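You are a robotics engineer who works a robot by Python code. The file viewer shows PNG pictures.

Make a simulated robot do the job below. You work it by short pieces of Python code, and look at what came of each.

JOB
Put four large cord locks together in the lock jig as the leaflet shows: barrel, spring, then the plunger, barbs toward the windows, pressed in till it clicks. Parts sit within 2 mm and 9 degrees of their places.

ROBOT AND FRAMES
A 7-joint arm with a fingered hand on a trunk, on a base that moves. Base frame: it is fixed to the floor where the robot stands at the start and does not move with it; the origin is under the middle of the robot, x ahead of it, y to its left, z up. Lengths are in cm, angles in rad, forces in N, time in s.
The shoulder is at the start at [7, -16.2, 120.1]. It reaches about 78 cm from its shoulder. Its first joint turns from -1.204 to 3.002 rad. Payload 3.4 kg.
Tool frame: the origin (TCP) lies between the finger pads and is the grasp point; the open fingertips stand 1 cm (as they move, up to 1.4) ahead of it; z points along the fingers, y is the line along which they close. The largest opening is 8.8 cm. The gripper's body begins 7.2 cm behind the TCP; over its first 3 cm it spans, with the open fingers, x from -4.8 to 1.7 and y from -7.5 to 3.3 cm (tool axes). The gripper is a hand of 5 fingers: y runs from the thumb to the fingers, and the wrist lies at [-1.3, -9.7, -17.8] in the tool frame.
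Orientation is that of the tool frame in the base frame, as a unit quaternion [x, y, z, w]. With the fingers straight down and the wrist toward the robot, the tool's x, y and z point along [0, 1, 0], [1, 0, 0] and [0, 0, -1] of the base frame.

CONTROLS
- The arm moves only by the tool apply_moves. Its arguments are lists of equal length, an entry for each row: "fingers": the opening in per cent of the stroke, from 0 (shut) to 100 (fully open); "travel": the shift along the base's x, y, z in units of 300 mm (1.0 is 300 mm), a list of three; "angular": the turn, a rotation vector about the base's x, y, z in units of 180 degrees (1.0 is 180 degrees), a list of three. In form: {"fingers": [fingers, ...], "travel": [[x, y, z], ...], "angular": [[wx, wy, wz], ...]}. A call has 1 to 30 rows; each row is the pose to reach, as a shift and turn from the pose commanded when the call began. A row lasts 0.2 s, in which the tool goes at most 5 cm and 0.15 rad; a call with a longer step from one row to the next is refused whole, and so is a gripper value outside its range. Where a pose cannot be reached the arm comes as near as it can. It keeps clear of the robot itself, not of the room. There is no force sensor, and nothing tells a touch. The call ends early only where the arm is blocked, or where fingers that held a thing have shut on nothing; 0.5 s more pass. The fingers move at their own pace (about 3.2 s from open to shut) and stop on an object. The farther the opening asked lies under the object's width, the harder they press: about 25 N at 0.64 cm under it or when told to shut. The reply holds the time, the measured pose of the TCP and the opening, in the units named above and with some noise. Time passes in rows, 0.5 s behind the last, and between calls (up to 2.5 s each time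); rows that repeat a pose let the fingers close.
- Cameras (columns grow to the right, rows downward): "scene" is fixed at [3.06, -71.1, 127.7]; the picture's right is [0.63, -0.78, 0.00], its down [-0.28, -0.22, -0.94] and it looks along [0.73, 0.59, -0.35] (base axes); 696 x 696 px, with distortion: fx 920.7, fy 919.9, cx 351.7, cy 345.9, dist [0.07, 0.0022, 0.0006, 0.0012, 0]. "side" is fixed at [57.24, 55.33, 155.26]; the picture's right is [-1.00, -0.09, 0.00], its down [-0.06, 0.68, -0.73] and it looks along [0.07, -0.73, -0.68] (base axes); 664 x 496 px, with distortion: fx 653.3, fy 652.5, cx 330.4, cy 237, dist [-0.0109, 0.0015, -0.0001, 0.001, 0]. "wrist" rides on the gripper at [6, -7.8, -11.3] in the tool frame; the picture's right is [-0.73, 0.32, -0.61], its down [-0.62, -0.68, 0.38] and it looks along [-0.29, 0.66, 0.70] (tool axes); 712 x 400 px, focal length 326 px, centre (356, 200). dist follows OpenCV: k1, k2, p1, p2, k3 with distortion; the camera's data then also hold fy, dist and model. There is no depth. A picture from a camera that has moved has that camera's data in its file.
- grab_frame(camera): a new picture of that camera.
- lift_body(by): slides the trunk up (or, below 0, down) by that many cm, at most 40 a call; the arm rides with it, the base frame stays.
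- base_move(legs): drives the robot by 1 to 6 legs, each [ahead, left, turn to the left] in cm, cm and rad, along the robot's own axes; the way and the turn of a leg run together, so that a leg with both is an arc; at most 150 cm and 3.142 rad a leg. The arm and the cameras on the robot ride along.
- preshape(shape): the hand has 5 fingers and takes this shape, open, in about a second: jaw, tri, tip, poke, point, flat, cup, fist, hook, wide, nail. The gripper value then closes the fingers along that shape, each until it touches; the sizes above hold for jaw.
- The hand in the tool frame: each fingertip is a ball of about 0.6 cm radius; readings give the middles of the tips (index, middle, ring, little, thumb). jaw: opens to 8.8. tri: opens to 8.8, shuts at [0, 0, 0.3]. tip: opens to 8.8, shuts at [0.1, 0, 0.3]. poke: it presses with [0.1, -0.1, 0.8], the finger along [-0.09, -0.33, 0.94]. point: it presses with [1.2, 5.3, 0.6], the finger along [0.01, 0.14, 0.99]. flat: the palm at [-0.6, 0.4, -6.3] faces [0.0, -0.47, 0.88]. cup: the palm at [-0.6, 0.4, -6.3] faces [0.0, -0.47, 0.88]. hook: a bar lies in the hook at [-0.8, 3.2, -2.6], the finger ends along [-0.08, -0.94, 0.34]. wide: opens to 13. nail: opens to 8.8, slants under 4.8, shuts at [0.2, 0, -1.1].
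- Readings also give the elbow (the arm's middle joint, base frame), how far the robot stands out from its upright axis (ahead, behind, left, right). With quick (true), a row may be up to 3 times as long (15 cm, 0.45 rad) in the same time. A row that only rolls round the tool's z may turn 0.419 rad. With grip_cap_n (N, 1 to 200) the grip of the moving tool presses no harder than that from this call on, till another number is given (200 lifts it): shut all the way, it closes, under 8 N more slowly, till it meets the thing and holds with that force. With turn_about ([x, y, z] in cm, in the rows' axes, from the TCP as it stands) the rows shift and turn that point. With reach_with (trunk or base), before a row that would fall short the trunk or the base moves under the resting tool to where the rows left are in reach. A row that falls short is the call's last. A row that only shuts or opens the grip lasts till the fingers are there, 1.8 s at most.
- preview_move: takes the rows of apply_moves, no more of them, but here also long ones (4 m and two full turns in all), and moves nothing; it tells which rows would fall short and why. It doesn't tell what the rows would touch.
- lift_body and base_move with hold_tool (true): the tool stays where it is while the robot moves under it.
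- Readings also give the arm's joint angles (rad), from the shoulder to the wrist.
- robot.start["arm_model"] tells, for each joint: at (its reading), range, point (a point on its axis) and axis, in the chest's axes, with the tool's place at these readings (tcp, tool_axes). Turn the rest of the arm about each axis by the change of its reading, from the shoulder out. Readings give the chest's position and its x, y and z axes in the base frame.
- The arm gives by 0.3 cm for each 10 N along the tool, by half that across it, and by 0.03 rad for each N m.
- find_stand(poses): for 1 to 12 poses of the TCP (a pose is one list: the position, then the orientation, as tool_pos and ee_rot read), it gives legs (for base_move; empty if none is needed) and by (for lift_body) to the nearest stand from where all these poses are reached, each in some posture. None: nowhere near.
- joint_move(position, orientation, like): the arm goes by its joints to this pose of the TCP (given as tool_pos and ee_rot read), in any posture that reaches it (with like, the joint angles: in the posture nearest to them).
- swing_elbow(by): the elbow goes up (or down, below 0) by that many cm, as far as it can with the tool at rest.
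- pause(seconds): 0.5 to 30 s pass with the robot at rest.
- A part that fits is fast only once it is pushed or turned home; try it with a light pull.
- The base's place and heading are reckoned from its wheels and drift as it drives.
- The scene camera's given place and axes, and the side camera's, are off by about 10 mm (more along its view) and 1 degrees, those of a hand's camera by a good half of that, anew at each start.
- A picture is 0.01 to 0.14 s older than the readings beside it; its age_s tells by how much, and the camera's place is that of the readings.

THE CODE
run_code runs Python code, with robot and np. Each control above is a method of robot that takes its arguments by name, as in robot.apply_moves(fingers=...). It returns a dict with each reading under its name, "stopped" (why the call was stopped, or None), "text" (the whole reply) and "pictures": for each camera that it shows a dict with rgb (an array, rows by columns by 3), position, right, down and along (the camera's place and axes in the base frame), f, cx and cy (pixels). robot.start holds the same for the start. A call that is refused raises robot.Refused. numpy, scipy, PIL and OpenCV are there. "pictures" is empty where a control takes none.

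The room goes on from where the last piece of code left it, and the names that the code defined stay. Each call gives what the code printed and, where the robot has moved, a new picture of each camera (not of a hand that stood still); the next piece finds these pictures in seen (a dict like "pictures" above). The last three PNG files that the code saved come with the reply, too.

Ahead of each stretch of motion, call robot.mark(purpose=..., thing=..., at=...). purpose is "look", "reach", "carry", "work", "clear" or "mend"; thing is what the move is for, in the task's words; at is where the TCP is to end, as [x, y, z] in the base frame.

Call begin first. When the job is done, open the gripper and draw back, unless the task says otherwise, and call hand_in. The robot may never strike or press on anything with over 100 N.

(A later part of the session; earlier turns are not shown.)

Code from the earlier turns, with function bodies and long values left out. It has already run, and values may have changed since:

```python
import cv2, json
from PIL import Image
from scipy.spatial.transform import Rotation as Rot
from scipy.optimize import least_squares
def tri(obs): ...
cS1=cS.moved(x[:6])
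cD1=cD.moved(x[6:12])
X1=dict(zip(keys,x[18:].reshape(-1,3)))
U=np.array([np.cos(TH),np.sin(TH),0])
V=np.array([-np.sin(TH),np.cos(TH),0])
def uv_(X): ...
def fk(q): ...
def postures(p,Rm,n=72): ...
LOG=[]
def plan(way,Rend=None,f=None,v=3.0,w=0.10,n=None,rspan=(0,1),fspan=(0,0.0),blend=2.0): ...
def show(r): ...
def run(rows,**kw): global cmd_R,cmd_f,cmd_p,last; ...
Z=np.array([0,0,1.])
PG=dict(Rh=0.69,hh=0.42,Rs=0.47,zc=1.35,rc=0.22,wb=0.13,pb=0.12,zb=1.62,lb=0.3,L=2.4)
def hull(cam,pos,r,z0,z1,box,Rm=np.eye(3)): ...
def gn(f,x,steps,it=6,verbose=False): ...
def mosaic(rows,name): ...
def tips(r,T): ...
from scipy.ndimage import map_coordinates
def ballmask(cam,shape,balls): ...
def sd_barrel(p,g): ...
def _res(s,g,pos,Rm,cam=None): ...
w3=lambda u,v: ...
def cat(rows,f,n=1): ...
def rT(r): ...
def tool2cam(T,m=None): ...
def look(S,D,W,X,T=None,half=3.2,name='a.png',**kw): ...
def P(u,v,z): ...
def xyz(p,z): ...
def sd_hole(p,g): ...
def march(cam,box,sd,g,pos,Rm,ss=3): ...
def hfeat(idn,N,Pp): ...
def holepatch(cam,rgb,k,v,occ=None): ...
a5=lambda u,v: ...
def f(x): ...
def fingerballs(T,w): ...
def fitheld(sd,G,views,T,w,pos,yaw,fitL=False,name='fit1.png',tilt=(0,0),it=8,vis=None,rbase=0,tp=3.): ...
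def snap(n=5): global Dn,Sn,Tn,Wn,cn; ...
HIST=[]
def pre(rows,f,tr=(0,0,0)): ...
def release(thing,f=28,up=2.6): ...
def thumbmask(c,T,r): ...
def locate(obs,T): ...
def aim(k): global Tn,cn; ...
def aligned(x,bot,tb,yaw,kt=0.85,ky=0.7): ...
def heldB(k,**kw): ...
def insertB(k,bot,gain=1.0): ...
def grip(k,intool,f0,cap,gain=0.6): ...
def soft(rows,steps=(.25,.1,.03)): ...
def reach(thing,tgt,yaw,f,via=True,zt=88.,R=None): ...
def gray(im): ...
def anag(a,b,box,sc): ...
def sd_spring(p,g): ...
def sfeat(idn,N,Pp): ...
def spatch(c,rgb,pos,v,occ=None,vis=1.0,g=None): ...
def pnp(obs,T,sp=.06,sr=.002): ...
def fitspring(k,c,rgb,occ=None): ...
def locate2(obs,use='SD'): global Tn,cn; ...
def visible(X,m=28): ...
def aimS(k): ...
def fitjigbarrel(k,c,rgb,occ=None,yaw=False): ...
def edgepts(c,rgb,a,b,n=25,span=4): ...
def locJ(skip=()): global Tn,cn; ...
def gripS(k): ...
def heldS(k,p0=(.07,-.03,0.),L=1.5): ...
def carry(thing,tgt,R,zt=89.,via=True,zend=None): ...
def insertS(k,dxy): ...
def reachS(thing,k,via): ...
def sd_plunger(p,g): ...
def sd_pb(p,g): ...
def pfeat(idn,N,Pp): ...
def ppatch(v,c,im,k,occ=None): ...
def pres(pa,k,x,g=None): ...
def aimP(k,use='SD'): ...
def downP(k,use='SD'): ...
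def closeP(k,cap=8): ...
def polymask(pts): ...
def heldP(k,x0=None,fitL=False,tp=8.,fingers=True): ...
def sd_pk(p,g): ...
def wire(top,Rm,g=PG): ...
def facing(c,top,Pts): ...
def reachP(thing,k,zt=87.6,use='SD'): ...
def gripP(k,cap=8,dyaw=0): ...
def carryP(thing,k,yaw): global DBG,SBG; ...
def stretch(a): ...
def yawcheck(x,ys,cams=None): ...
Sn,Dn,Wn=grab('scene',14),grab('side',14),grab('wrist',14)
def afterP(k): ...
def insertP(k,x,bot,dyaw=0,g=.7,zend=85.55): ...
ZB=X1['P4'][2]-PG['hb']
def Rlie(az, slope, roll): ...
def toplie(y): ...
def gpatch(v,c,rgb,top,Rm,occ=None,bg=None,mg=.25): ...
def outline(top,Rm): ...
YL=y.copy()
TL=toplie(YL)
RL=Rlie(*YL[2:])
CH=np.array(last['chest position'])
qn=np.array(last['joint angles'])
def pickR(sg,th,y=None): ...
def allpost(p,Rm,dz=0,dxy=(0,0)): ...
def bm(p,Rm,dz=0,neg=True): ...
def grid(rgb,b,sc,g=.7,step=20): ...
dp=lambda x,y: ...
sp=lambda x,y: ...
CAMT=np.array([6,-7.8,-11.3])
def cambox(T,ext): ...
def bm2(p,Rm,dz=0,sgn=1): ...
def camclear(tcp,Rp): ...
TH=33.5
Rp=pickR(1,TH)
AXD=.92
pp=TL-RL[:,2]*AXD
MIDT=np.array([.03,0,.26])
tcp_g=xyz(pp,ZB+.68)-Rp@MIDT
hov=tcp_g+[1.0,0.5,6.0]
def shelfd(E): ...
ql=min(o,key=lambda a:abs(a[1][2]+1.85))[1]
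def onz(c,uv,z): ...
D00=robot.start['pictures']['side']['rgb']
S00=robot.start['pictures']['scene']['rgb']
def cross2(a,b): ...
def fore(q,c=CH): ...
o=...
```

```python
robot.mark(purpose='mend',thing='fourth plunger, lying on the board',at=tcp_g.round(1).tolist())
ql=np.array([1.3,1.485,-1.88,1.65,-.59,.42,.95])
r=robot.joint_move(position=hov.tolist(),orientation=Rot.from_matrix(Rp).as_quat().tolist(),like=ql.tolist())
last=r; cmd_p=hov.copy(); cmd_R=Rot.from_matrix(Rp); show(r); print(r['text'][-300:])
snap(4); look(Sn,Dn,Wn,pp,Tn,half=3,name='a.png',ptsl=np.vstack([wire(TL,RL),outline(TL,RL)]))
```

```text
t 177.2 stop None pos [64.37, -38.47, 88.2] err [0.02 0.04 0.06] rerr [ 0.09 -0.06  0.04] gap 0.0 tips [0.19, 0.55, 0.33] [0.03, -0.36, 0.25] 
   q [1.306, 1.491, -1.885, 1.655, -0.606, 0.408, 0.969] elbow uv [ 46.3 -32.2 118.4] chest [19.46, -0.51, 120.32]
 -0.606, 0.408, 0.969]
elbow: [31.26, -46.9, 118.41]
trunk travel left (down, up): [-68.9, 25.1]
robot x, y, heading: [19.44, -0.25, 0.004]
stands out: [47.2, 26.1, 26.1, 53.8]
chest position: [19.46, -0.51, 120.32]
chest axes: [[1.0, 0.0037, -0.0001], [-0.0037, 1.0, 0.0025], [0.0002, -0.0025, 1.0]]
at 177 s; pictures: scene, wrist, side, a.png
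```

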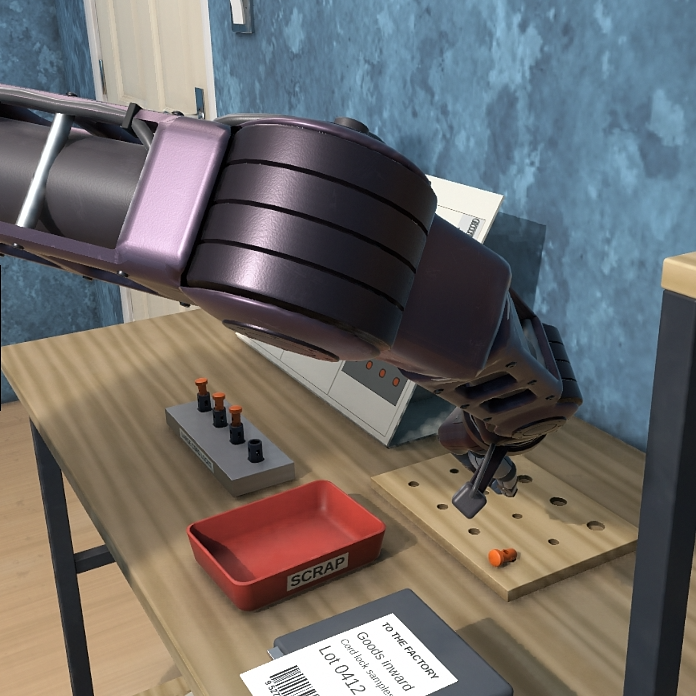

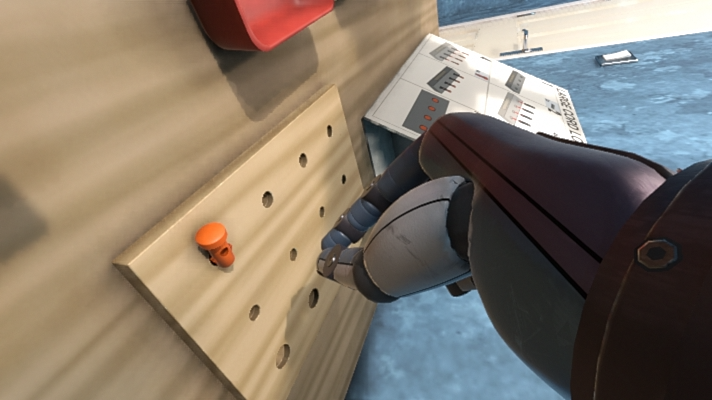

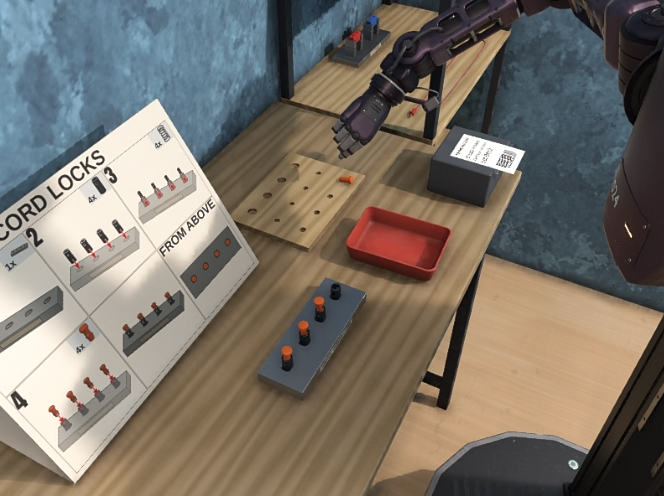

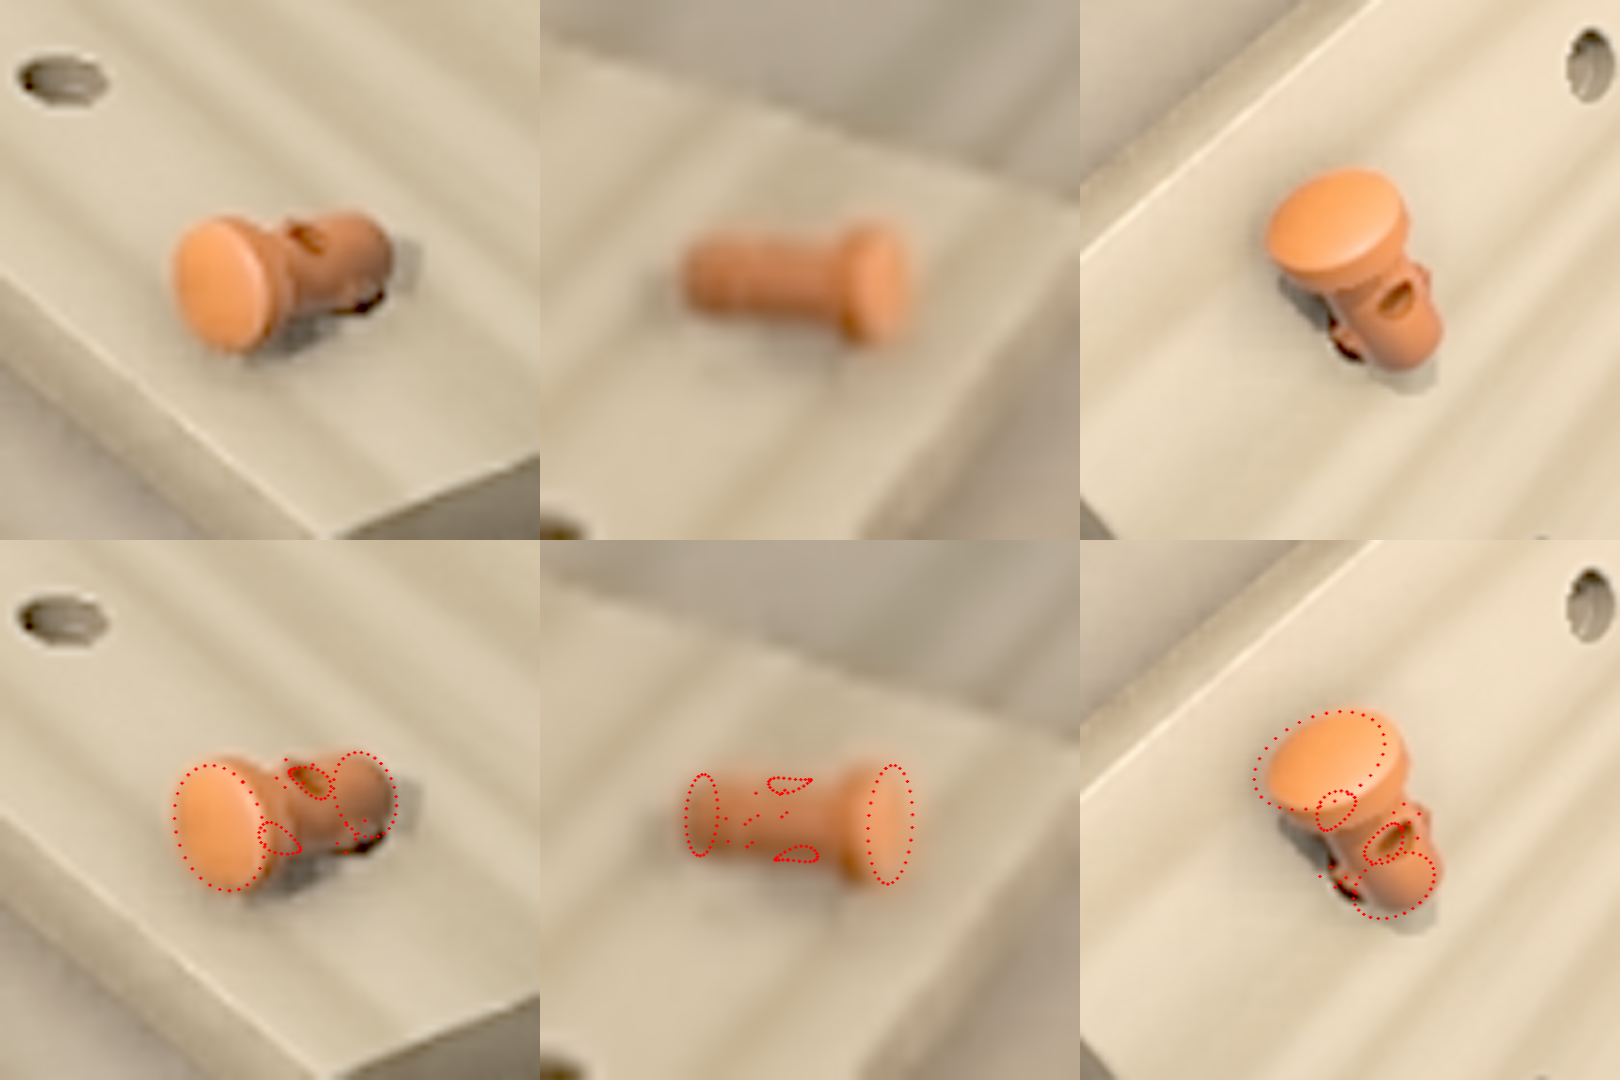

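```python
def rimpts(c,rgb,X,r,span=2.5,n=40):
    g=cv2.GaussianBlur(np.asarray(rgb,np.float32)@np.array([.4,.4,.2],np.float32),(0,0),.4); t=np.linspace(0,2*np.pi,n,endpoint=False)
    uv=c.proj(X+r*np.c_[np.cos(t),np.sin(t),0*t]); tg=np.roll(uv,-1,0)-np.roll(uv,1,0); nr=np.c_[tg[:,1],-tg[:,0]]; nr/=np.linalg.norm(nr,axis=1)[:,None]; nr*=np.sign(((uv-uv.mean(0))*nr).sum(1))[:,None]
    s=np.arange(-span,span+.01,.1); out=[]
    for p,d in zip(uv,nr):
        pr=map_coordinates(g,[p[1]+s*d[1],p[0]+s*d[0]],order=3,prefilter=False); gr=np.gradient(pr); i=gr.argmax()
        if 1<i<len(s)-2 and gr[i]>1.0: out.append(p+s[i]*d)
    return np.array(out)
def onzs(c,uv,z): d=c.ray(uv); return c.C+d*((z-c.C[2])/d[:,2])[:,None]
def circfit(c,rgb,X,r,span=2.5):
    X=np.array(X,float)
    for rep in range(3):
        Q=onzs(c,rimpts(c,rgb,X,r,span if rep==0 else 1.6),X[2]); o=least_squares(lambda a:np.hypot(*(Q[:,:2]-a[:2]).T)-a[2],np.r_[X[:2],r],loss='soft_l1',f_scale=.015); X[:2]=o.x[:2]; r=o.x[2]
    return X,r,np.abs(o.fun).mean(),len(Q)
Sfree=[h for h in HIST if abs(h[3][0][1]+5.5)<.4][-1][0]; Dfree=[h for h in HIST if abs(h[3][0][1]+5.5)<.4][-1][1]
BH={}
for k_ in X1:
    r0={'B':.85,'S':.48,'P':.58}.get(k_[0])
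    if r0 is None or k_=='P4': continue
    a=circfit(cS1,Sfree['rgb'],xyz(X1[k_],ZB),r0); d=circfit(cD1,Dfree['rgb'],xyz(X1[k_],ZB),r0,1.6); BH[k_]=(a[0],a[1])
    print(k_,(a[0]-X1[k_])[:2].round(2),round(a[1],2),round(a[2],3),a[3],'| D',(d[0]-X1[k_])[:2].round(2),round(d[1],2))
def locB(keys,w=1.):
    global Tn,cn
    T=Tn; obs=[]
    for k_ in keys:
        a=circfit(cn,Wn['rgb'],*BH[k_],span=3.5); obs.append((BH[k_][0],cn.proj(a[0]))); print('  ',k_,(a[0]-BH[k_][0])[:2].round(2),round(a[1],2),round(a[2],3),a[3])
    def TT(x): return (T[0]+x[:3],Rot.from_rotvec(x[3:6]).as_matrix()@T[1])
    o=least_squares(lambda x:np.concatenate([(tool2cam(TT(x)).proj(X)-uv)/.4*w for X,uv in obs]+[x[:3]/.07,x[3:]/.003]),np.zeros(6),x_scale=[.05]*3+[.002]*3,loss='soft_l1',f_scale=2); Tn=TT(o.x); cn=tool2cam(Tn)
    print('locB',Tn[0].round(2),'d',o.x[:3].round(2),np.degrees(o.x[3:]).round(2),'cmd-tool',(cmd_p-Tn[0]).round(2),'res',(o.fun[:-6]*.4).round(1))
locB(['P1','P2','P3','S1','S2','S3','S4','B4'])
y6=np.r_[TL,YL[2:]]
def holemask(c,pa): return cv2.GaussianBlur(hull(c,xyz(X1['P4'],ZB),.55,0,-.01,pa.box).astype(np.float32),(0,0),.7)
for rep in range(2):
    ps=[gpatch(v,c,im['rgb'],y6[:3],Rlie(*y6[3:6]),mg=.2) for v,c,im in [('S',cS1,Sn),('D',cD1,Dn),('W',cn,Wn)]]
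    for pa in ps: pa.poly.append(holemask(pa.cam,pa))
    y6,s,e=gn(lambda y:np.concatenate([pa.res(PG,y[:3],Rlie(*y[3:6]))*w for pa,w in zip(ps,[1,1.3,.6])]),y6,[.03,.03,.03,1.5,1.5,4],it=8); print(y6.round(2),s.round(2),e)
mosaic([[pa.pic(300,.8) for pa in ps]],'fit1.png')
```

```text
P1 [-0.06 -0.06] 0.52 0.017 40 | D [-0.03  0.01] 0.52
P2 [-0.09 -0.06] 0.52 0.011 40 | D [-0.05 -0.02] 0.5
P3 [-0.1  -0.05] 0.53 0.014 40 | D [-0.03  0.01] 0.52
B1 [-0.05 -0.07] 0.77 0.024 40 | D [-0.03 -0.04] 0.8
B2 [-0.07 -0.05] 0.79 0.016 40 | D [-0.03 -0.01] 0.8
B3 [-0.1  -0.08] 0.78 0.018 40 | D [-0.03 -0.03] 0.78
B4 [-0.1  -0.06] 0.8 0.017 40 | D [-0.07 -0.04] 0.78
S1 [-0.04 -0.01] 0.44 0.01 40 | D [-0.03  0.  ] 0.42
S2 [-0.07  0.02] 0.45 0.014 40 | D [-0.06  0.  ] 0.39
S3 [-0.1  -0.06] 0.46 0.02 40 | D [-0.07 -0.01] 0.41
S4 [-0.1  -0.04] 0.46 0.017 40 | D [-0.03 -0.03] 0.42
   P1 [0.12 0.16] 0.47 0.026 40
   P2 [0.14 0.12] 0.53 0.014 40
   P3 [0.14 0.09] 0.52 0.012 40
   S1 [0.13 0.16] 0.41 0.019 40
   S2 [0.11 0.12] 0.41 0.03 40
   S3 [0.16 0.11] 0.45 0.012 40
   S4 [0.15 0.08] 0.46 0.016 40
   B4 [0.14 0.12] 0.79 0.025 38
locB [ 64.28 -38.52  88.17] d [-0.09 -0.06 -0.04] [-0.06  0.02 -0.15] cmd-tool [ 0.07  0.01 -0.03] res [ 0.   0.1 -0.1 -0.2 -0.1 -0.2  0.   0.1  0.2  0.  -0.2 -0.  -0.  -0.1  0.   0.4]
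[ 62.66 -38.78  81.94 -15.14  12.63 -15.33] [0.01 0.   0.01 0.17 0.19 0.66] 1.1002723817752749
[ 62.65 -38.79  81.95 -15.05  12.66 -14.99] [0.01 0.   0.01 0.18 0.19 0.68] 1.0972063381920043
at 177 s; pictures: none, as the robot has not moved
```

```python
ZB=81.185
BH={k_:(onz(cS1,cS1.proj(v[0]),ZB),v[1]) for k_,v in BH.items()}
Tn=HIST[-1][3]; cn=tool2cam(Tn); locB(['P1','P2','P3','S1','S2','S3','S4','B4'])
ps=[gpatch(v,c,im['rgb'],y6[:3],Rlie(*y6[3:6]),mg=.2) for v,c,im in [('S',cS1,Sn),('D',cD1,Dn),('W',cn,Wn)]]
for pa in ps: pa.poly.append(holemask(pa.cam,pa))
y6,s,e=gn(lambda y:np.concatenate([pa.res(PG,y[:3],Rlie(*y[3:6]))*w for pa,w in zip(ps,[1,1.3,.6])]),y6,[.03,.03,.03,1.5,1.5,4],it=8); print(y6.round(2),s.round(2),e)
TL=y6[:3].copy(); RL=Rlie(*y6[3:]); YL=np.r_[y6[:2],y6[3:]]; pp=TL-RL[:,2]*AXD; Rp=pickR(1,TH); print('axis height',pp[2]-ZB)
tcp_g=xyz(pp,ZB+.68)-Rp@MIDT
tgt=tcp_g+.6*Z+.5*(cmd_p-Tn[0])
rows=soft(plan([tgt+[.3,.1,2.2],tgt+.3*Z],Rot.from_matrix(Rp),25,v=1.2),(.23,.07)); print(robot.preview_move(**rows)['text'][:200], camclear(tgt,Rp))
run(rows); snap(5); locB(['P1','P2','P3','S1','S2'])
look(Sn,Dn,Wn,pp,Tn,half=3,name='a.png',ptsl=np.vstack([wire(TL,RL),outline(TL,RL)]),balls=list(zip(tips(last,Tn),[.54,.58])))
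RL0=Rlie(YL[2],YL[3],0); print([ (RL0.T@(t-TL)).round(2) for t in tips(last,Tn)],[round(t[2]-ZB,2) for t in tips(last,Tn)])
```

```text
P1 [0.11 0.18] 0.47 0.026 40
   P2 [0.13 0.12] 0.53 0.014 40
   P3 [0.13 0.09] 0.53 0.013 40
   S1 [0.14 0.17] 0.42 0.019 40
   S2 [0.11 0.12] 0.41 0.03 40
   S3 [0.16 0.1 ] 0.45 0.012 40
   S4 [0.14 0.06] 0.46 0.016 40
   B4 [0.14 0.09] 0.8 0.025 38
locB [ 64.31 -38.5   88.15] d [-0.06 -0.04 -0.06] [-0.06  0.02 -0.16] cmd-tool [ 0.04 -0.01 -0.01] res [-0.   0.2 -0.1 -0.2 -0.1 -0.2  0.   0.1  0.2  0.1 -0.2 -0.  -0.  -0.2  0.   0.3]
[ 62.66 -38.77  81.95 -15.02  12.73 -15.18] [0.01 0.   0.01 0.17 0.19 0.7 ] 1.1229726250718675
axis height 0.5605704291276226
every row is in reach
fingertips at the last pose, as now bent (base frame): [[63.6, -38.5, 82.2], [61.6, -38.8, 86.7], [62.3, -39.2, 88.1], [62.8, -39.4, 89.1], [63.4, -39.4, 82.5]] 1.950830188150716
t 178.9 stop None pos [63.39, -39.02, 82.74] err [-0.04 -0.04  0.05] rerr [ 0.13 -0.06 -0.19] gap 2.41 tips [0.03, 1.85, 0.29] [-0.03, -1.87, 0.23] 
   q [1.059, 1.41, -1.803, 1.538, -0.222, 0.372, 0.543] elbow uv [ 47.5 -30.7 116.1] chest [19.48, -0.51, 120.32]
   P1 [0.03 0.05] 0.49 0.022 40
   P2 [ 0.01 -0.  ] 0.5 0.017 40
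   P3 [0.01 0.02] 0.49 0.024 28
Traceback (most recent call last):
  File "code111", line 26, in locB
    a=circfit(cn,Wn['rgb'],*BH[k_],span=3.5); obs.append((BH[k_][0],cn.proj(a[0]))); print('  ',k_,(a[0]-BH[k_][0])[:2].round(2),round(a[1],2),round(a[2],3),a[3])
  File "code111", line 13, in circfit
    Q=onzs(c,rimpts(c,rgb,X,r,span if rep==0 else 1.6),X[2]); o=least_squares(lambda a:np.hypot(*(Q[:,:2]-a[:2]).T)-a[2],np.r_[X[:2],r],loss='soft_l1',f_scale=.015); X[:2]=o.x[:2]; r=o.x[2]
  File "code111", line 9, in onzs
    def onzs(c,uv,z): d=c.ray(uv); return c.C+d*((z-c.C[2])/d[:,2])[:,None]
                        ~~~~~^^^^
  File "code3", line 19, in ray
    uv=np.asarray(uv,float); xd=(uv[...,0]-s.cx)/s.fx; yd=(uv[...,1]-s.cy)/s.fy
                                 ~~^^^^^^^
IndexError: index 0 is out of bounds for axis 0 with size 0
at 179 s; pictures: scene, wrist, side
```

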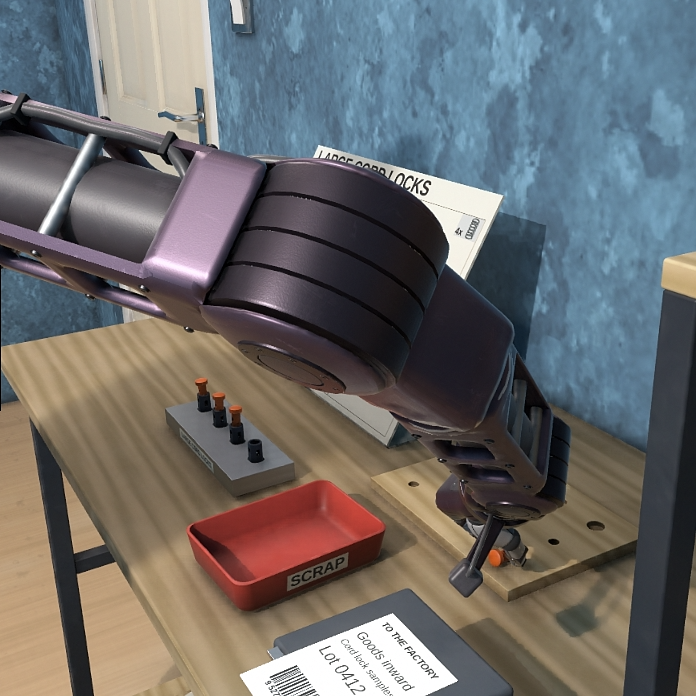

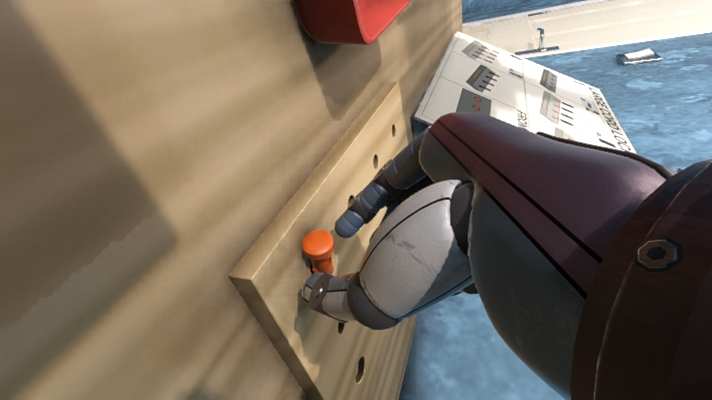

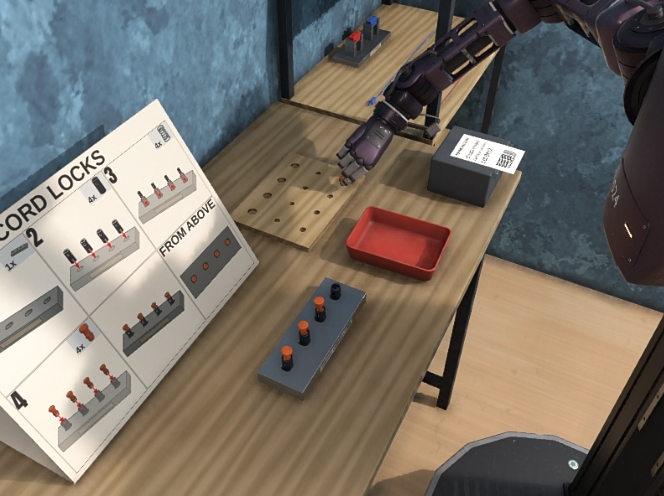

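```python
locB(['P1','P2','B4'])
pa=gpatch('W',cn,Wn['rgb'],TL,RL,occ=thumbmask(cn,Tn,last),mg=.15); xx_,s,e=gn(lambda x:pa.res(PG,TL+cn.R[:,:2]@x,RL),[0,0],[.025,.025]); print('W offset',xx_.round(3),(cn.R[:,:2]@xx_).round(2))
look(Sn,Dn,Wn,pp,Tn,half=3,name='a.png',ptsl=np.vstack([wire(TL,RL),outline(TL,RL)]),balls=list(zip(tips(last,Tn),[.54,.58])))
RL0=Rlie(YL[2],YL[3],0); print([ (RL0.T@(t-TL)).round(2) for t in tips(last,Tn)],[round(t[2]-ZB,2) for t in tips(last,Tn)])
for l in LOG:
    if l[2].get('shape')=='tip' and l[2]['finger_gap']<2.0: print(l[2]['t'],l[2]['finger_gap'],l[2]['fingertips'][0],l[2]['fingertips'][4])
```

```text
P1 [0.03 0.05] 0.49 0.022 40
   P2 [ 0.01 -0.  ] 0.5 0.017 40
   B4 [-0.   -0.03] 0.73 0.043 37
locB [ 63.36 -38.96  82.68] d [ 0.02  0.02 -0.01] [-0.04  0.   -0.01] cmd-tool [ 0.07 -0.02  0.01] res [-0.1  0.2  0.  -0.1  0.1 -0.1]
W offset [-0.003  0.013] [ 0.01 -0.01 -0.  ]
[array([ 0.65,  1.85, -0.74]), array([ 0.73, -1.87, -0.73])] [np.float64(1.24), np.float64(1.32)]
12.1 1.17 [0.08, 0.94, 0.37] [0.02, -1.1, 0.17]
17.0 1.09 [0.08, 0.94, 0.37] [0.05, -1.08, 0.21]
18.1 1.09 [0.08, 0.94, 0.37] [0.05, -1.08, 0.21]
19.7 1.15 [0.01, 1.11, 0.35] [0.2, -1.07, 0.21]
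27.8 1.05 [0.01, 1.14, 0.22] [-0.01, -0.99, 0.21]
32.3 1.12 [-0.02, 1.1, 0.32] [-0.01, -0.99, 0.21]
33.1 1.11 [0.11, 1.11, 0.3] [-0.01, -0.99, 0.21]
34.7 1.1 [0.11, 1.11, 0.3] [-0.01, -0.99, 0.21]
43.2 0.81 [0.04, 1.0, 0.45] [0.02, -1.07, 0.23]
48.3 0.75 [0.04, 1.0, 0.45] [0.02, -1.13, 0.31]
48.9 0.75 [0.04, 1.0, 0.45] [0.02, -1.13, 0.31]
50.4 0.75 [0.04, 1.0, 0.45] [0.02, -1.13, 0.31]
59.6 0.66 [0.11, 0.79, 0.5] [0.03, -1.34, 0.34]
63.9 0.67 [0.11, 0.79, 0.5] [0.04, -1.24, 0.26]
64.7 0.67 [0.11, 0.79, 0.5] [0.04, -1.24, 0.26]
66.2 0.67 [0.04, 0.92, 0.38] [0.04, -1.24, 0.26]
70.7 1.97 [0.02, 1.59, 0.44] [0.05, -1.63, 0.33]
71.6 1.64 [0.06, 1.29, 0.26] [-0.03, -1.45, 0.15]
72.7 0.77 [0.12, 0.78, 0.26] [-0.04, -0.89, 0.27]
73.8 0.51 [0.15, 0.63, 0.36] [-0.04, -0.89, 0.27]
77.9 0.71 [0.15, 0.63, 0.36] [0.09, -1.0, 0.23]
79.3 0.7 [0.15, 0.63, 0.36] [0.09, -1.0, 0.23]
81.0 1.92 [-0.03, 1.54, 0.31] [0.01, -1.59, 0.23]
85.3 1.95 [-0.03, 1.54, 0.31] [0.01, -1.59, 0.23]
87.3 0.43 [0.06, 0.77, 0.46] [0.03, -0.92, 0.22]
91.7 0.38 [0.06, 0.77, 0.46] [0.14, -0.91, 0.34]
93.0 0.47 [0.06, 0.77, 0.46] [0.11, -0.9, 0.24]
94.6 1.75 [-0.06, 1.44, 0.44] [0.07, -1.61, 0.31]
98.7 1.75 [-0.06, 1.44, 0.44] [0.07, -1.61, 0.31]
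100.6 0.91 [0.13, 0.81, 0.33] [-0.04, -0.88, 0.2]
105.3 0.71 [0.13, 0.81, 0.33] [0.1, -0.91, 0.2]
106.6 0.53 [0.13, 0.81, 0.33] [0.04, -0.89, 0.17]
108.3 1.83 [0.0, 1.51, 0.35] [-0.03, -1.55, 0.15]
112.3 1.83 [0.0, 1.51, 0.35] [-0.04, -1.58, 0.25]
114.1 0.99 [0.08, 0.8, 0.25] [0.11, -0.84, 0.26]
118.7 0.68 [0.08, 0.8, 0.25] [-0.05, -0.83, 0.26]
120.0 0.68 [0.08, 0.8, 0.25] [-0.05, -0.83, 0.26]
127.6 1.4 [0.07, 0.96, 0.26] [-0.08, -1.2, 0.23]
131.9 1.27 [0.07, 0.96, 0.26] [-0.08, -1.2, 0.23]
132.9 1.27 [0.07, 0.96, 0.26] [-0.08, -1.2, 0.23]
134.4 1.27 [0.07, 0.96, 0.26] [-0.08, -1.2, 0.23]
135.3 1.28 [0.07, 0.96, 0.26] [-0.08, -1.2, 0.23]
143.0 1.31 [0.1, 1.12, 0.41] [-0.04, -1.16, 0.24]
147.4 0.99 [0.14, 1.03, 0.3] [-0.01, -1.03, 0.25]
148.7 0.99 [0.14, 1.03, 0.3] [-0.01, -1.03, 0.25]
150.1 1.0 [0.14, 1.03, 0.3] [-0.01, -1.03, 0.25]
151.0 1.0 [0.14, 1.03, 0.3] [-0.01, -1.03, 0.25]
158.6 1.18 [0.11, 1.21, 0.31] [-0.05, -1.23, 0.21]
162.9 1.25 [0.01, 1.14, 0.24] [-0.05, -1.23, 0.21]
163.7 1.25 [0.01, 1.14, 0.24] [-0.05, -1.23, 0.21]
165.4 1.27 [0.05, 1.0, 0.29] [0.0, -1.09, 0.24]
172.6 1.78 [0.13, 1.26, 0.25] [0.02, -1.02, 0.13]
174.4 0.0 [0.04, 0.69, 0.4] [0.03, -0.55, 0.3]
at 179 s; pictures: a.png
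```

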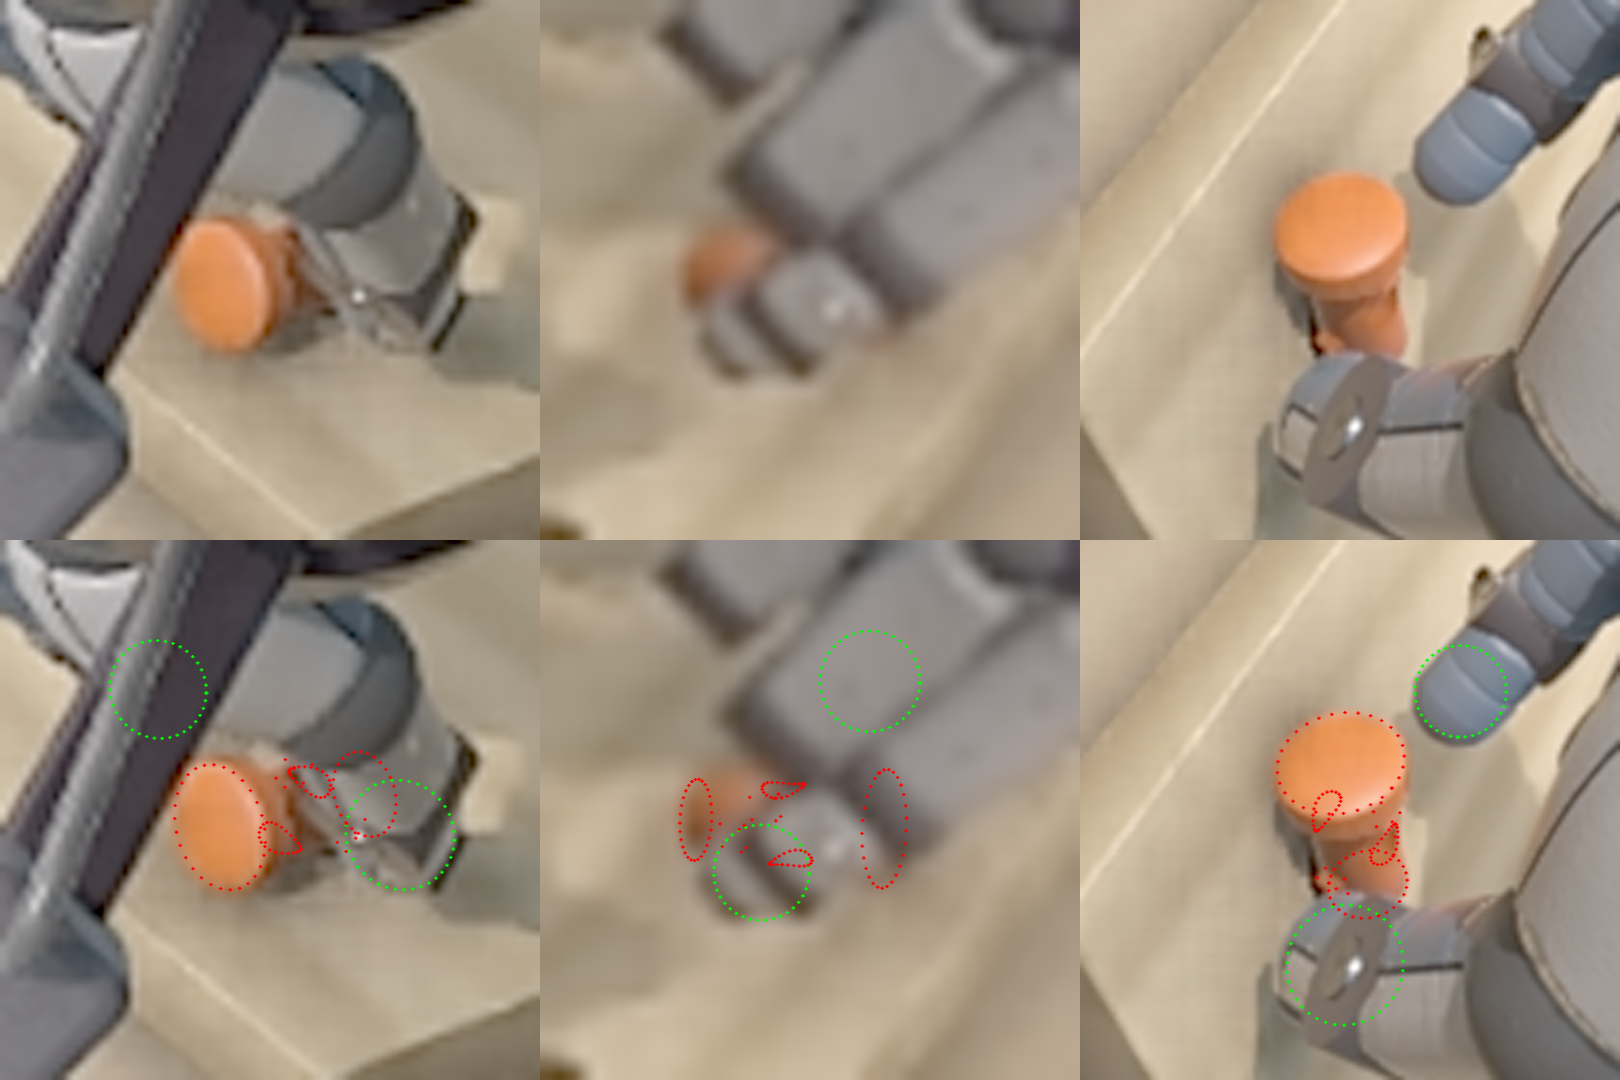

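```python
SBG0,DBG0=Sn,Dn
tgt=cmd_p-.68*Z+.11*Rp[:,1]
run(cat(plan([tgt],None,20,n=4),0),grip_cap_n=6); snap(5); locB(['P1','P2','B4'])
look(Sn,Dn,Wn,pp,Tn,half=2.6,name='a.png',ptsl=np.vstack([wire(TL,RL),outline(TL,RL)]),balls=list(zip(tips(last,Tn),[.54,.58])))
print([ (RL0.T@(t-TL)).round(2) for t in tips(last,Tn)],[round(t[2]-ZB,2) for t in tips(last,Tn)])
```

```text
t 181.0 stop None pos [63.54, -38.64, 82.15] err [0.08 0.23 0.14] rerr [ 0.22 -0.18 -0.15] gap 0.55 tips [0.11, 0.83, 0.41] [-0.01, -1.08, 0.18] 
   q [1.033, 1.396, -1.787, 1.524, -0.19, 0.37, 0.51] elbow uv [ 47.6 -30.8 115.5] chest [19.26, -0.27, 120.27]
   P1 [-0.22 -0.15] 0.49 0.032 40
   P2 [-0.2  -0.12] 0.48 0.016 40
   B4 [-0.23  0.05] 0.75 0.042 40
locB [ 63.52 -38.72  82.24] d [ 0.   -0.04  0.07] [ 0.03 -0.04 -0.07] cmd-tool [-0.06 -0.15 -0.23] res [-0.   0.1  0.1 -0.1  0.   0.1]
[array([ 0.11,  1.1 , -0.95]), array([ 0.34, -0.81, -0.87])] [np.float64(0.66), np.float64(0.91)]
at 181 s; pictures: scene, wrist, side, a.png
```

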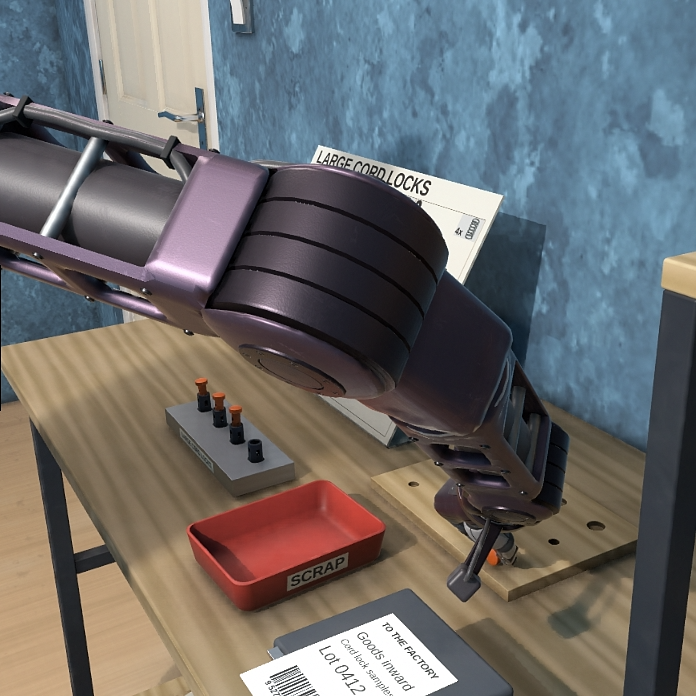

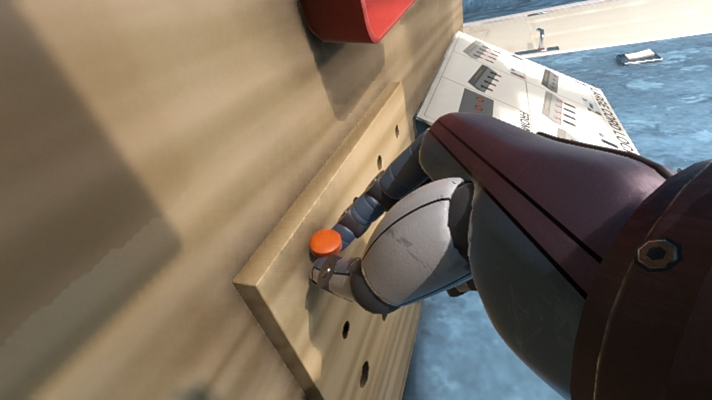

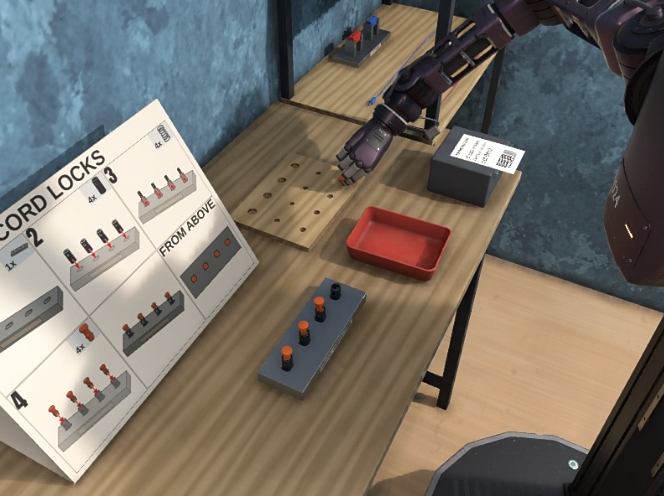

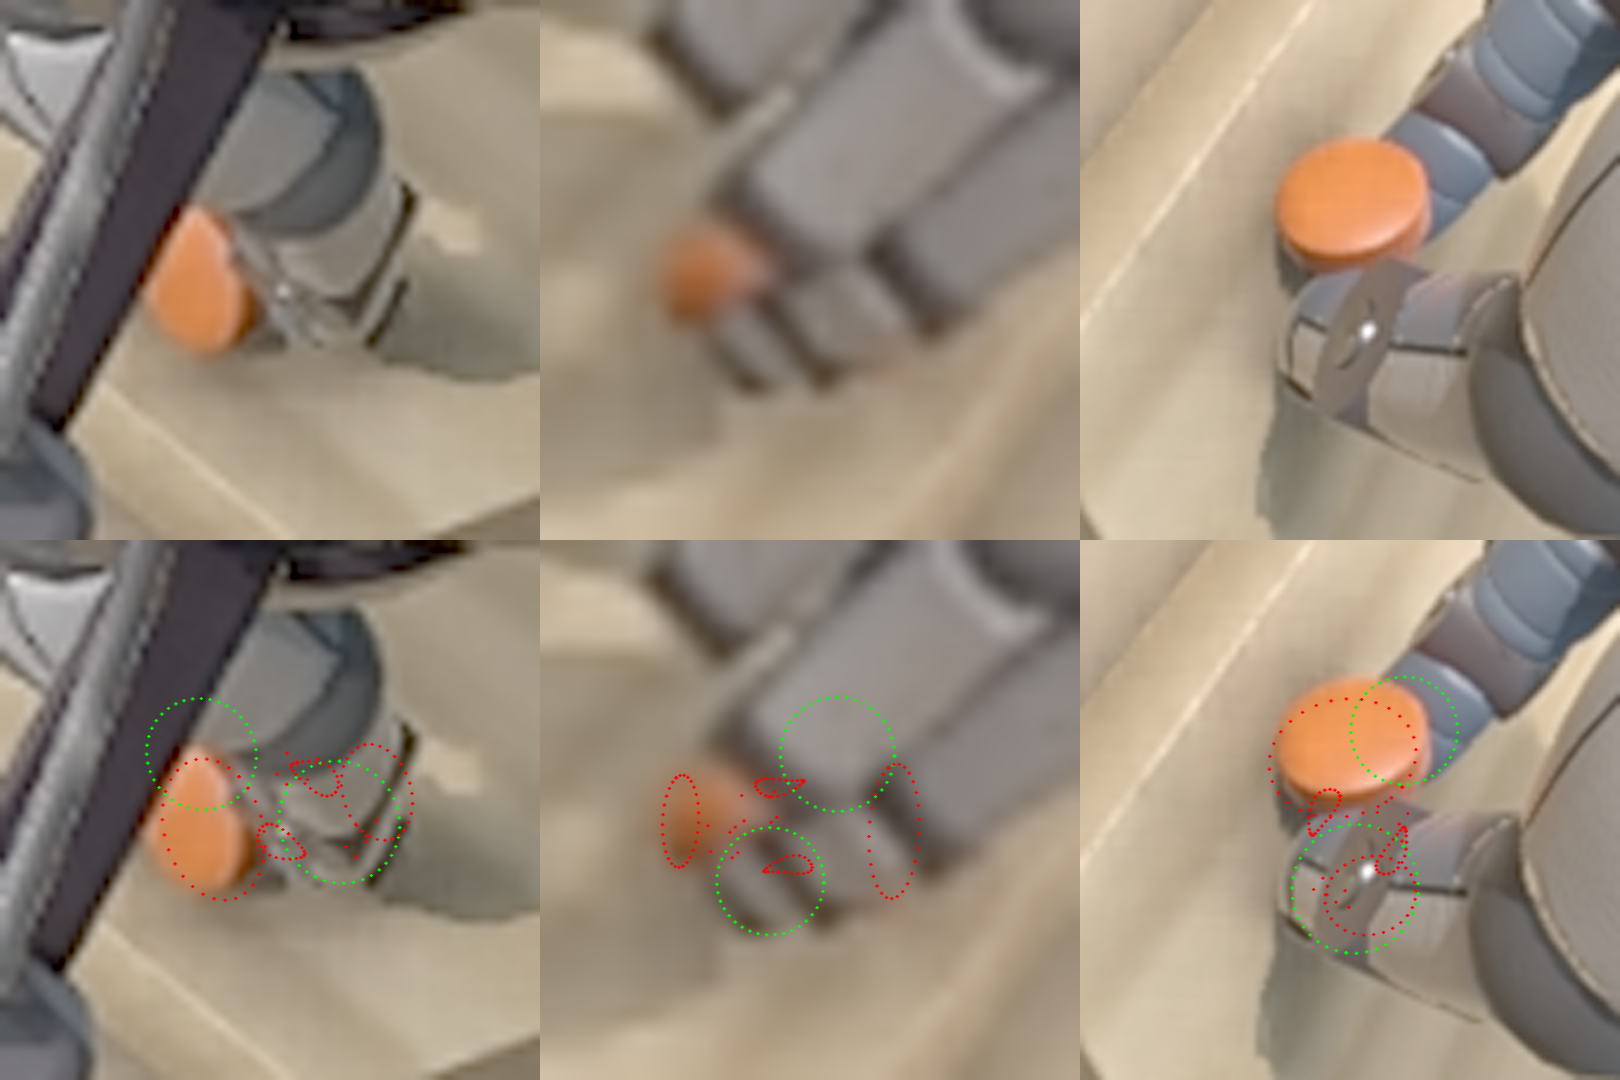

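```python
Wg,Tg=Wn,Tn
run(plan([cmd_p+1.1*Z],n=4)); snap(5); locB(['P1','P2','B4'])
look(Sn,Dn,Wn,pp+.8*Z,Tn,half=2.6,name='a.png')
mosaic([[grid(Wg['rgb'],[290,210,380,300],7),grid(Wn['rgb'],[290,210,380,300],7)]],'b.png')
```

```text
t 182.1 stop None pos [63.46, -38.97, 83.06] err [-0.   -0.1  -0.05] rerr [ 0.24 -0.07 -0.16] gap 0.54 tips [0.11, 0.83, 0.41] [-0.01, -1.08, 0.18] 
   q [1.079, 1.417, -1.81, 1.548, -0.253, 0.372, 0.578] elbow uv [ 47.2 -30.8 116.2] chest [19.49, -0.31, 120.32]
   P1 [-0.06 -0.01] 0.47 0.035 40
   P2 [-0.07 -0.06] 0.49 0.018 40
   B4 [-0.09 -0.05] 0.77 0.034 36
locB [ 63.5  -38.9   83.07] d [0.06 0.04 0.01] [-0.03 -0.02 -0.02] cmd-tool [-0.04  0.02  0.05] res [-0.1  0.3  0.  -0.1  0.1 -0.2]
at 182 s; pictures: scene, wrist, side, a.png, b.png
```

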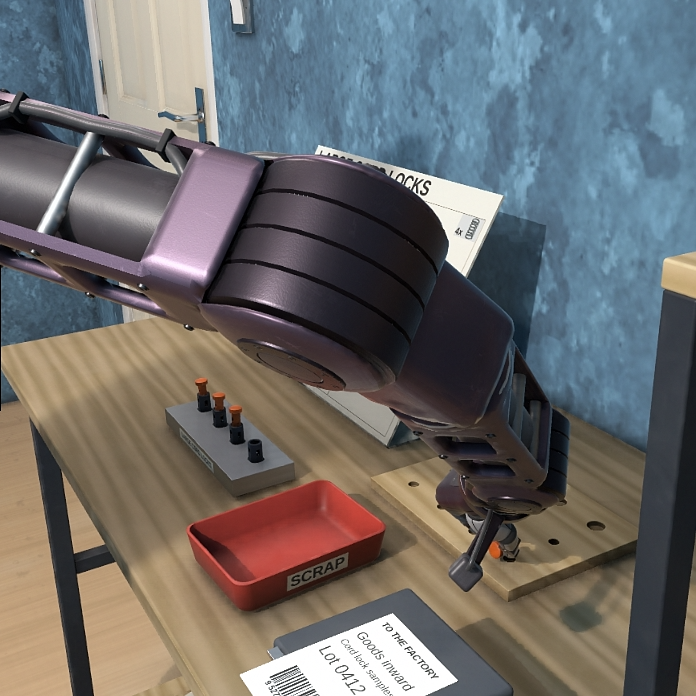

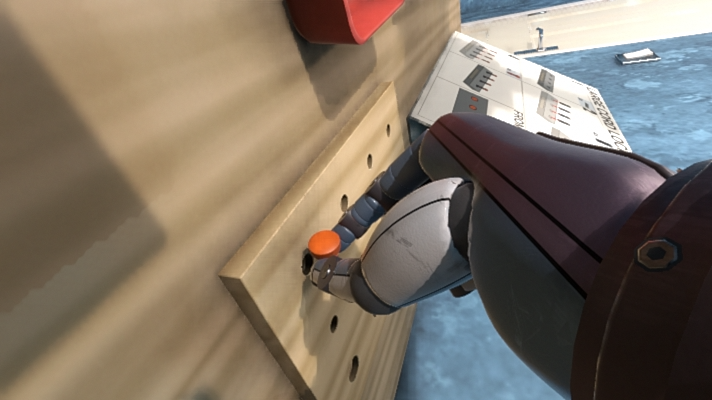

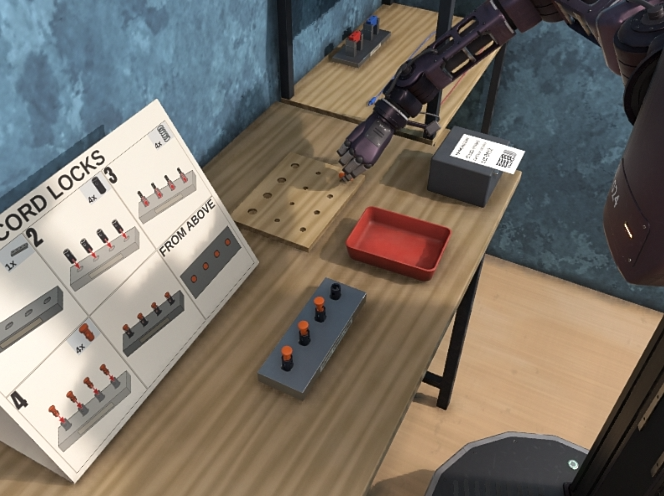

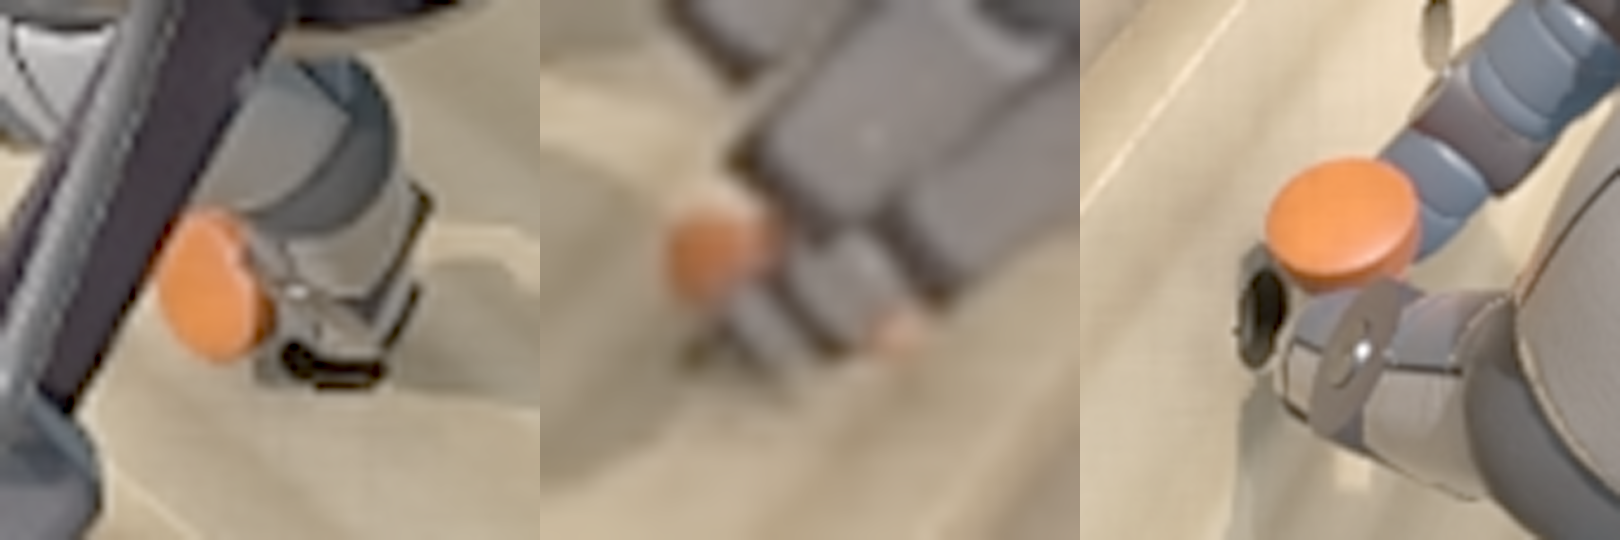

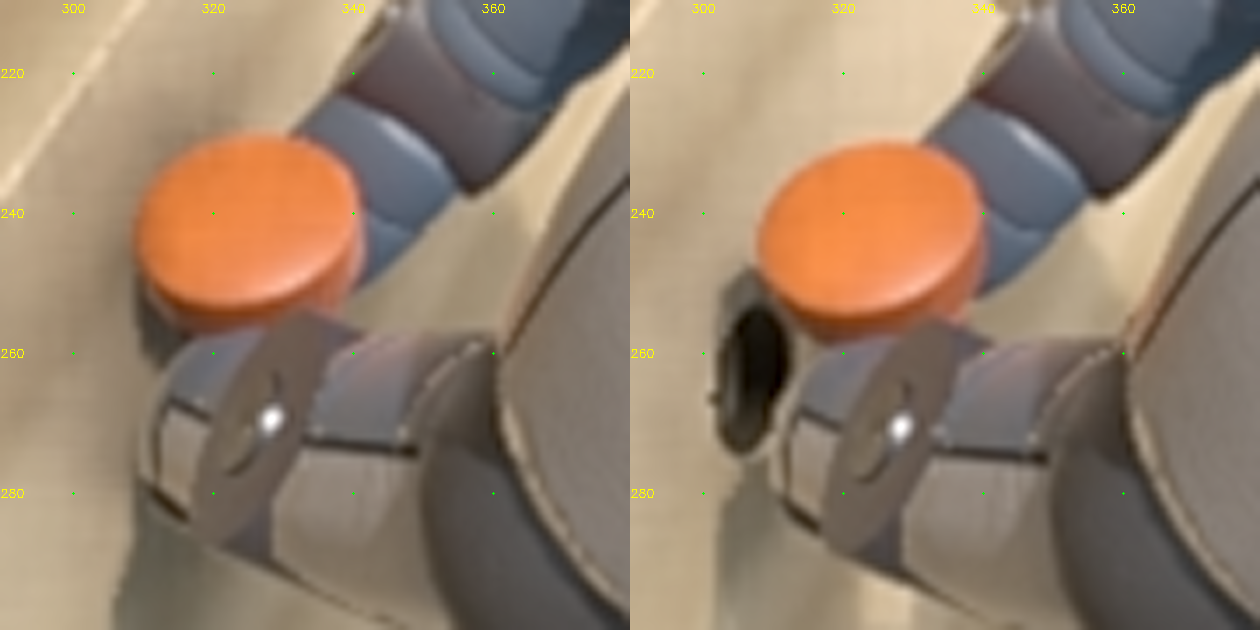

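```python
W1_,T1_=Wn,Tn
last=robot.pause(seconds=1.5); show(last); snap(5); locB(['P1','P2','B4'])
def orange(rgb):
    a=np.asarray(rgb,np.float32)[225:262,300:348]; m=np.clip(((a[...,0]-a[...,2])/(a[...,0]+a[...,2]+1)-.3)/.15,0,1); yy,xx=np.mgrid[225:262,300:348]; return np.round([(m*xx).sum()/m.sum(),(m*yy).sum()/m.sum(),m.sum()],2)
print(orange(Wg['rgb']),orange(W1_['rgb']),orange(Wn['rgb']))
def fitW(y0):
    y=y0.copy()
    for rep in range(2):
        pa=gpatch('W',cn,Wn['rgb'],y[:3],Rlie(*y[3:6]),occ=np.mgrid[:400,:712][0]>255.5,mg=.15)
        b=pa.box; pa.poly.append(cv2.GaussianBlur(ballmask(cn,(400,712),[(p,r-.05) for p,r in fingerballs(Tn,.66)[6:]])[b[1]:b[3],b[0]:b[2]].astype(np.float32),(0,0),.7))
        y[:5],s,e=gn(lambda a:np.r_[pa.res(PG,a[:3],Rlie(*a[3:5],y[5])),(a[:3]-y0[:3])/.06],y[:5],[.03,.03,.03,1.5,1.5],it=8)
    mosaic([[pa.pic(300,.8)]],'fit0.png'); print(y.round(2),s.round(2),e); return y
yh=fitW(np.r_[TL+(Tn[0]-Tg[0])+.15*Rp[:,1],-19,13,-5])
Rh_=Tn[1].T@Rlie(*yh[3:]); th_=Tn[1].T@(yh[:3]-Tn[0]); print('top in tool',th_.round(2),'axis',-Rh_[:,2].round(3)); print([(Rlie(*yh[3:5],0).T@(t-yh[:3])).round(2) for t in tips(last,Tn)])
look(Sn,Dn,Wn,pp+.8*Z,Tn,half=2.6,name='a.png',ptsl=outline(yh[:3],Rlie(*yh[3:])))
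```

```text
t 183.6 stop None pos [63.48, -38.95, 83.07] err [ 0.02 -0.08 -0.04] rerr [ 0.24 -0.07 -0.16] gap 0.53 tips [0.11, 0.83, 0.41] [-0.01, -1.08, 0.18] 
   q [1.079, 1.415, -1.81, 1.548, -0.251, 0.372, 0.576] elbow uv [ 47.2 -30.8 116.2] chest [19.49, -0.31, 120.32]
   P1 [-0.06 -0.03] 0.49 0.017 40
   P2 [-0.05 -0.06] 0.5 0.015 40
   B4 [-0.09 -0.03] 0.75 0.04 36
locB [ 63.49 -38.89  83.08] d [0.03 0.03 0.02] [-0.02 -0.02 -0.02] cmd-tool [-0.03  0.02  0.03] res [-0.   0.2  0.  -0.2  0.1 -0.1]
[324.4  242.55 748.83] [322.89 244.82 785.15] [322.77 245.   782.49]
[ 62.65 -38.75  82.75 -15.71   7.49  -5.  ] [0.01 0.   0.01 0.26 0.29] 1.3809284365832917
top in tool [ 0.9  -0.09 -0.19] axis [-0.755 -0.01   0.656]
[array([ 0.07,  0.93, -0.98]), array([ 0.32, -0.98, -0.94])]
at 184 s; pictures: scene, wrist, side, fit0.png, a.png
```

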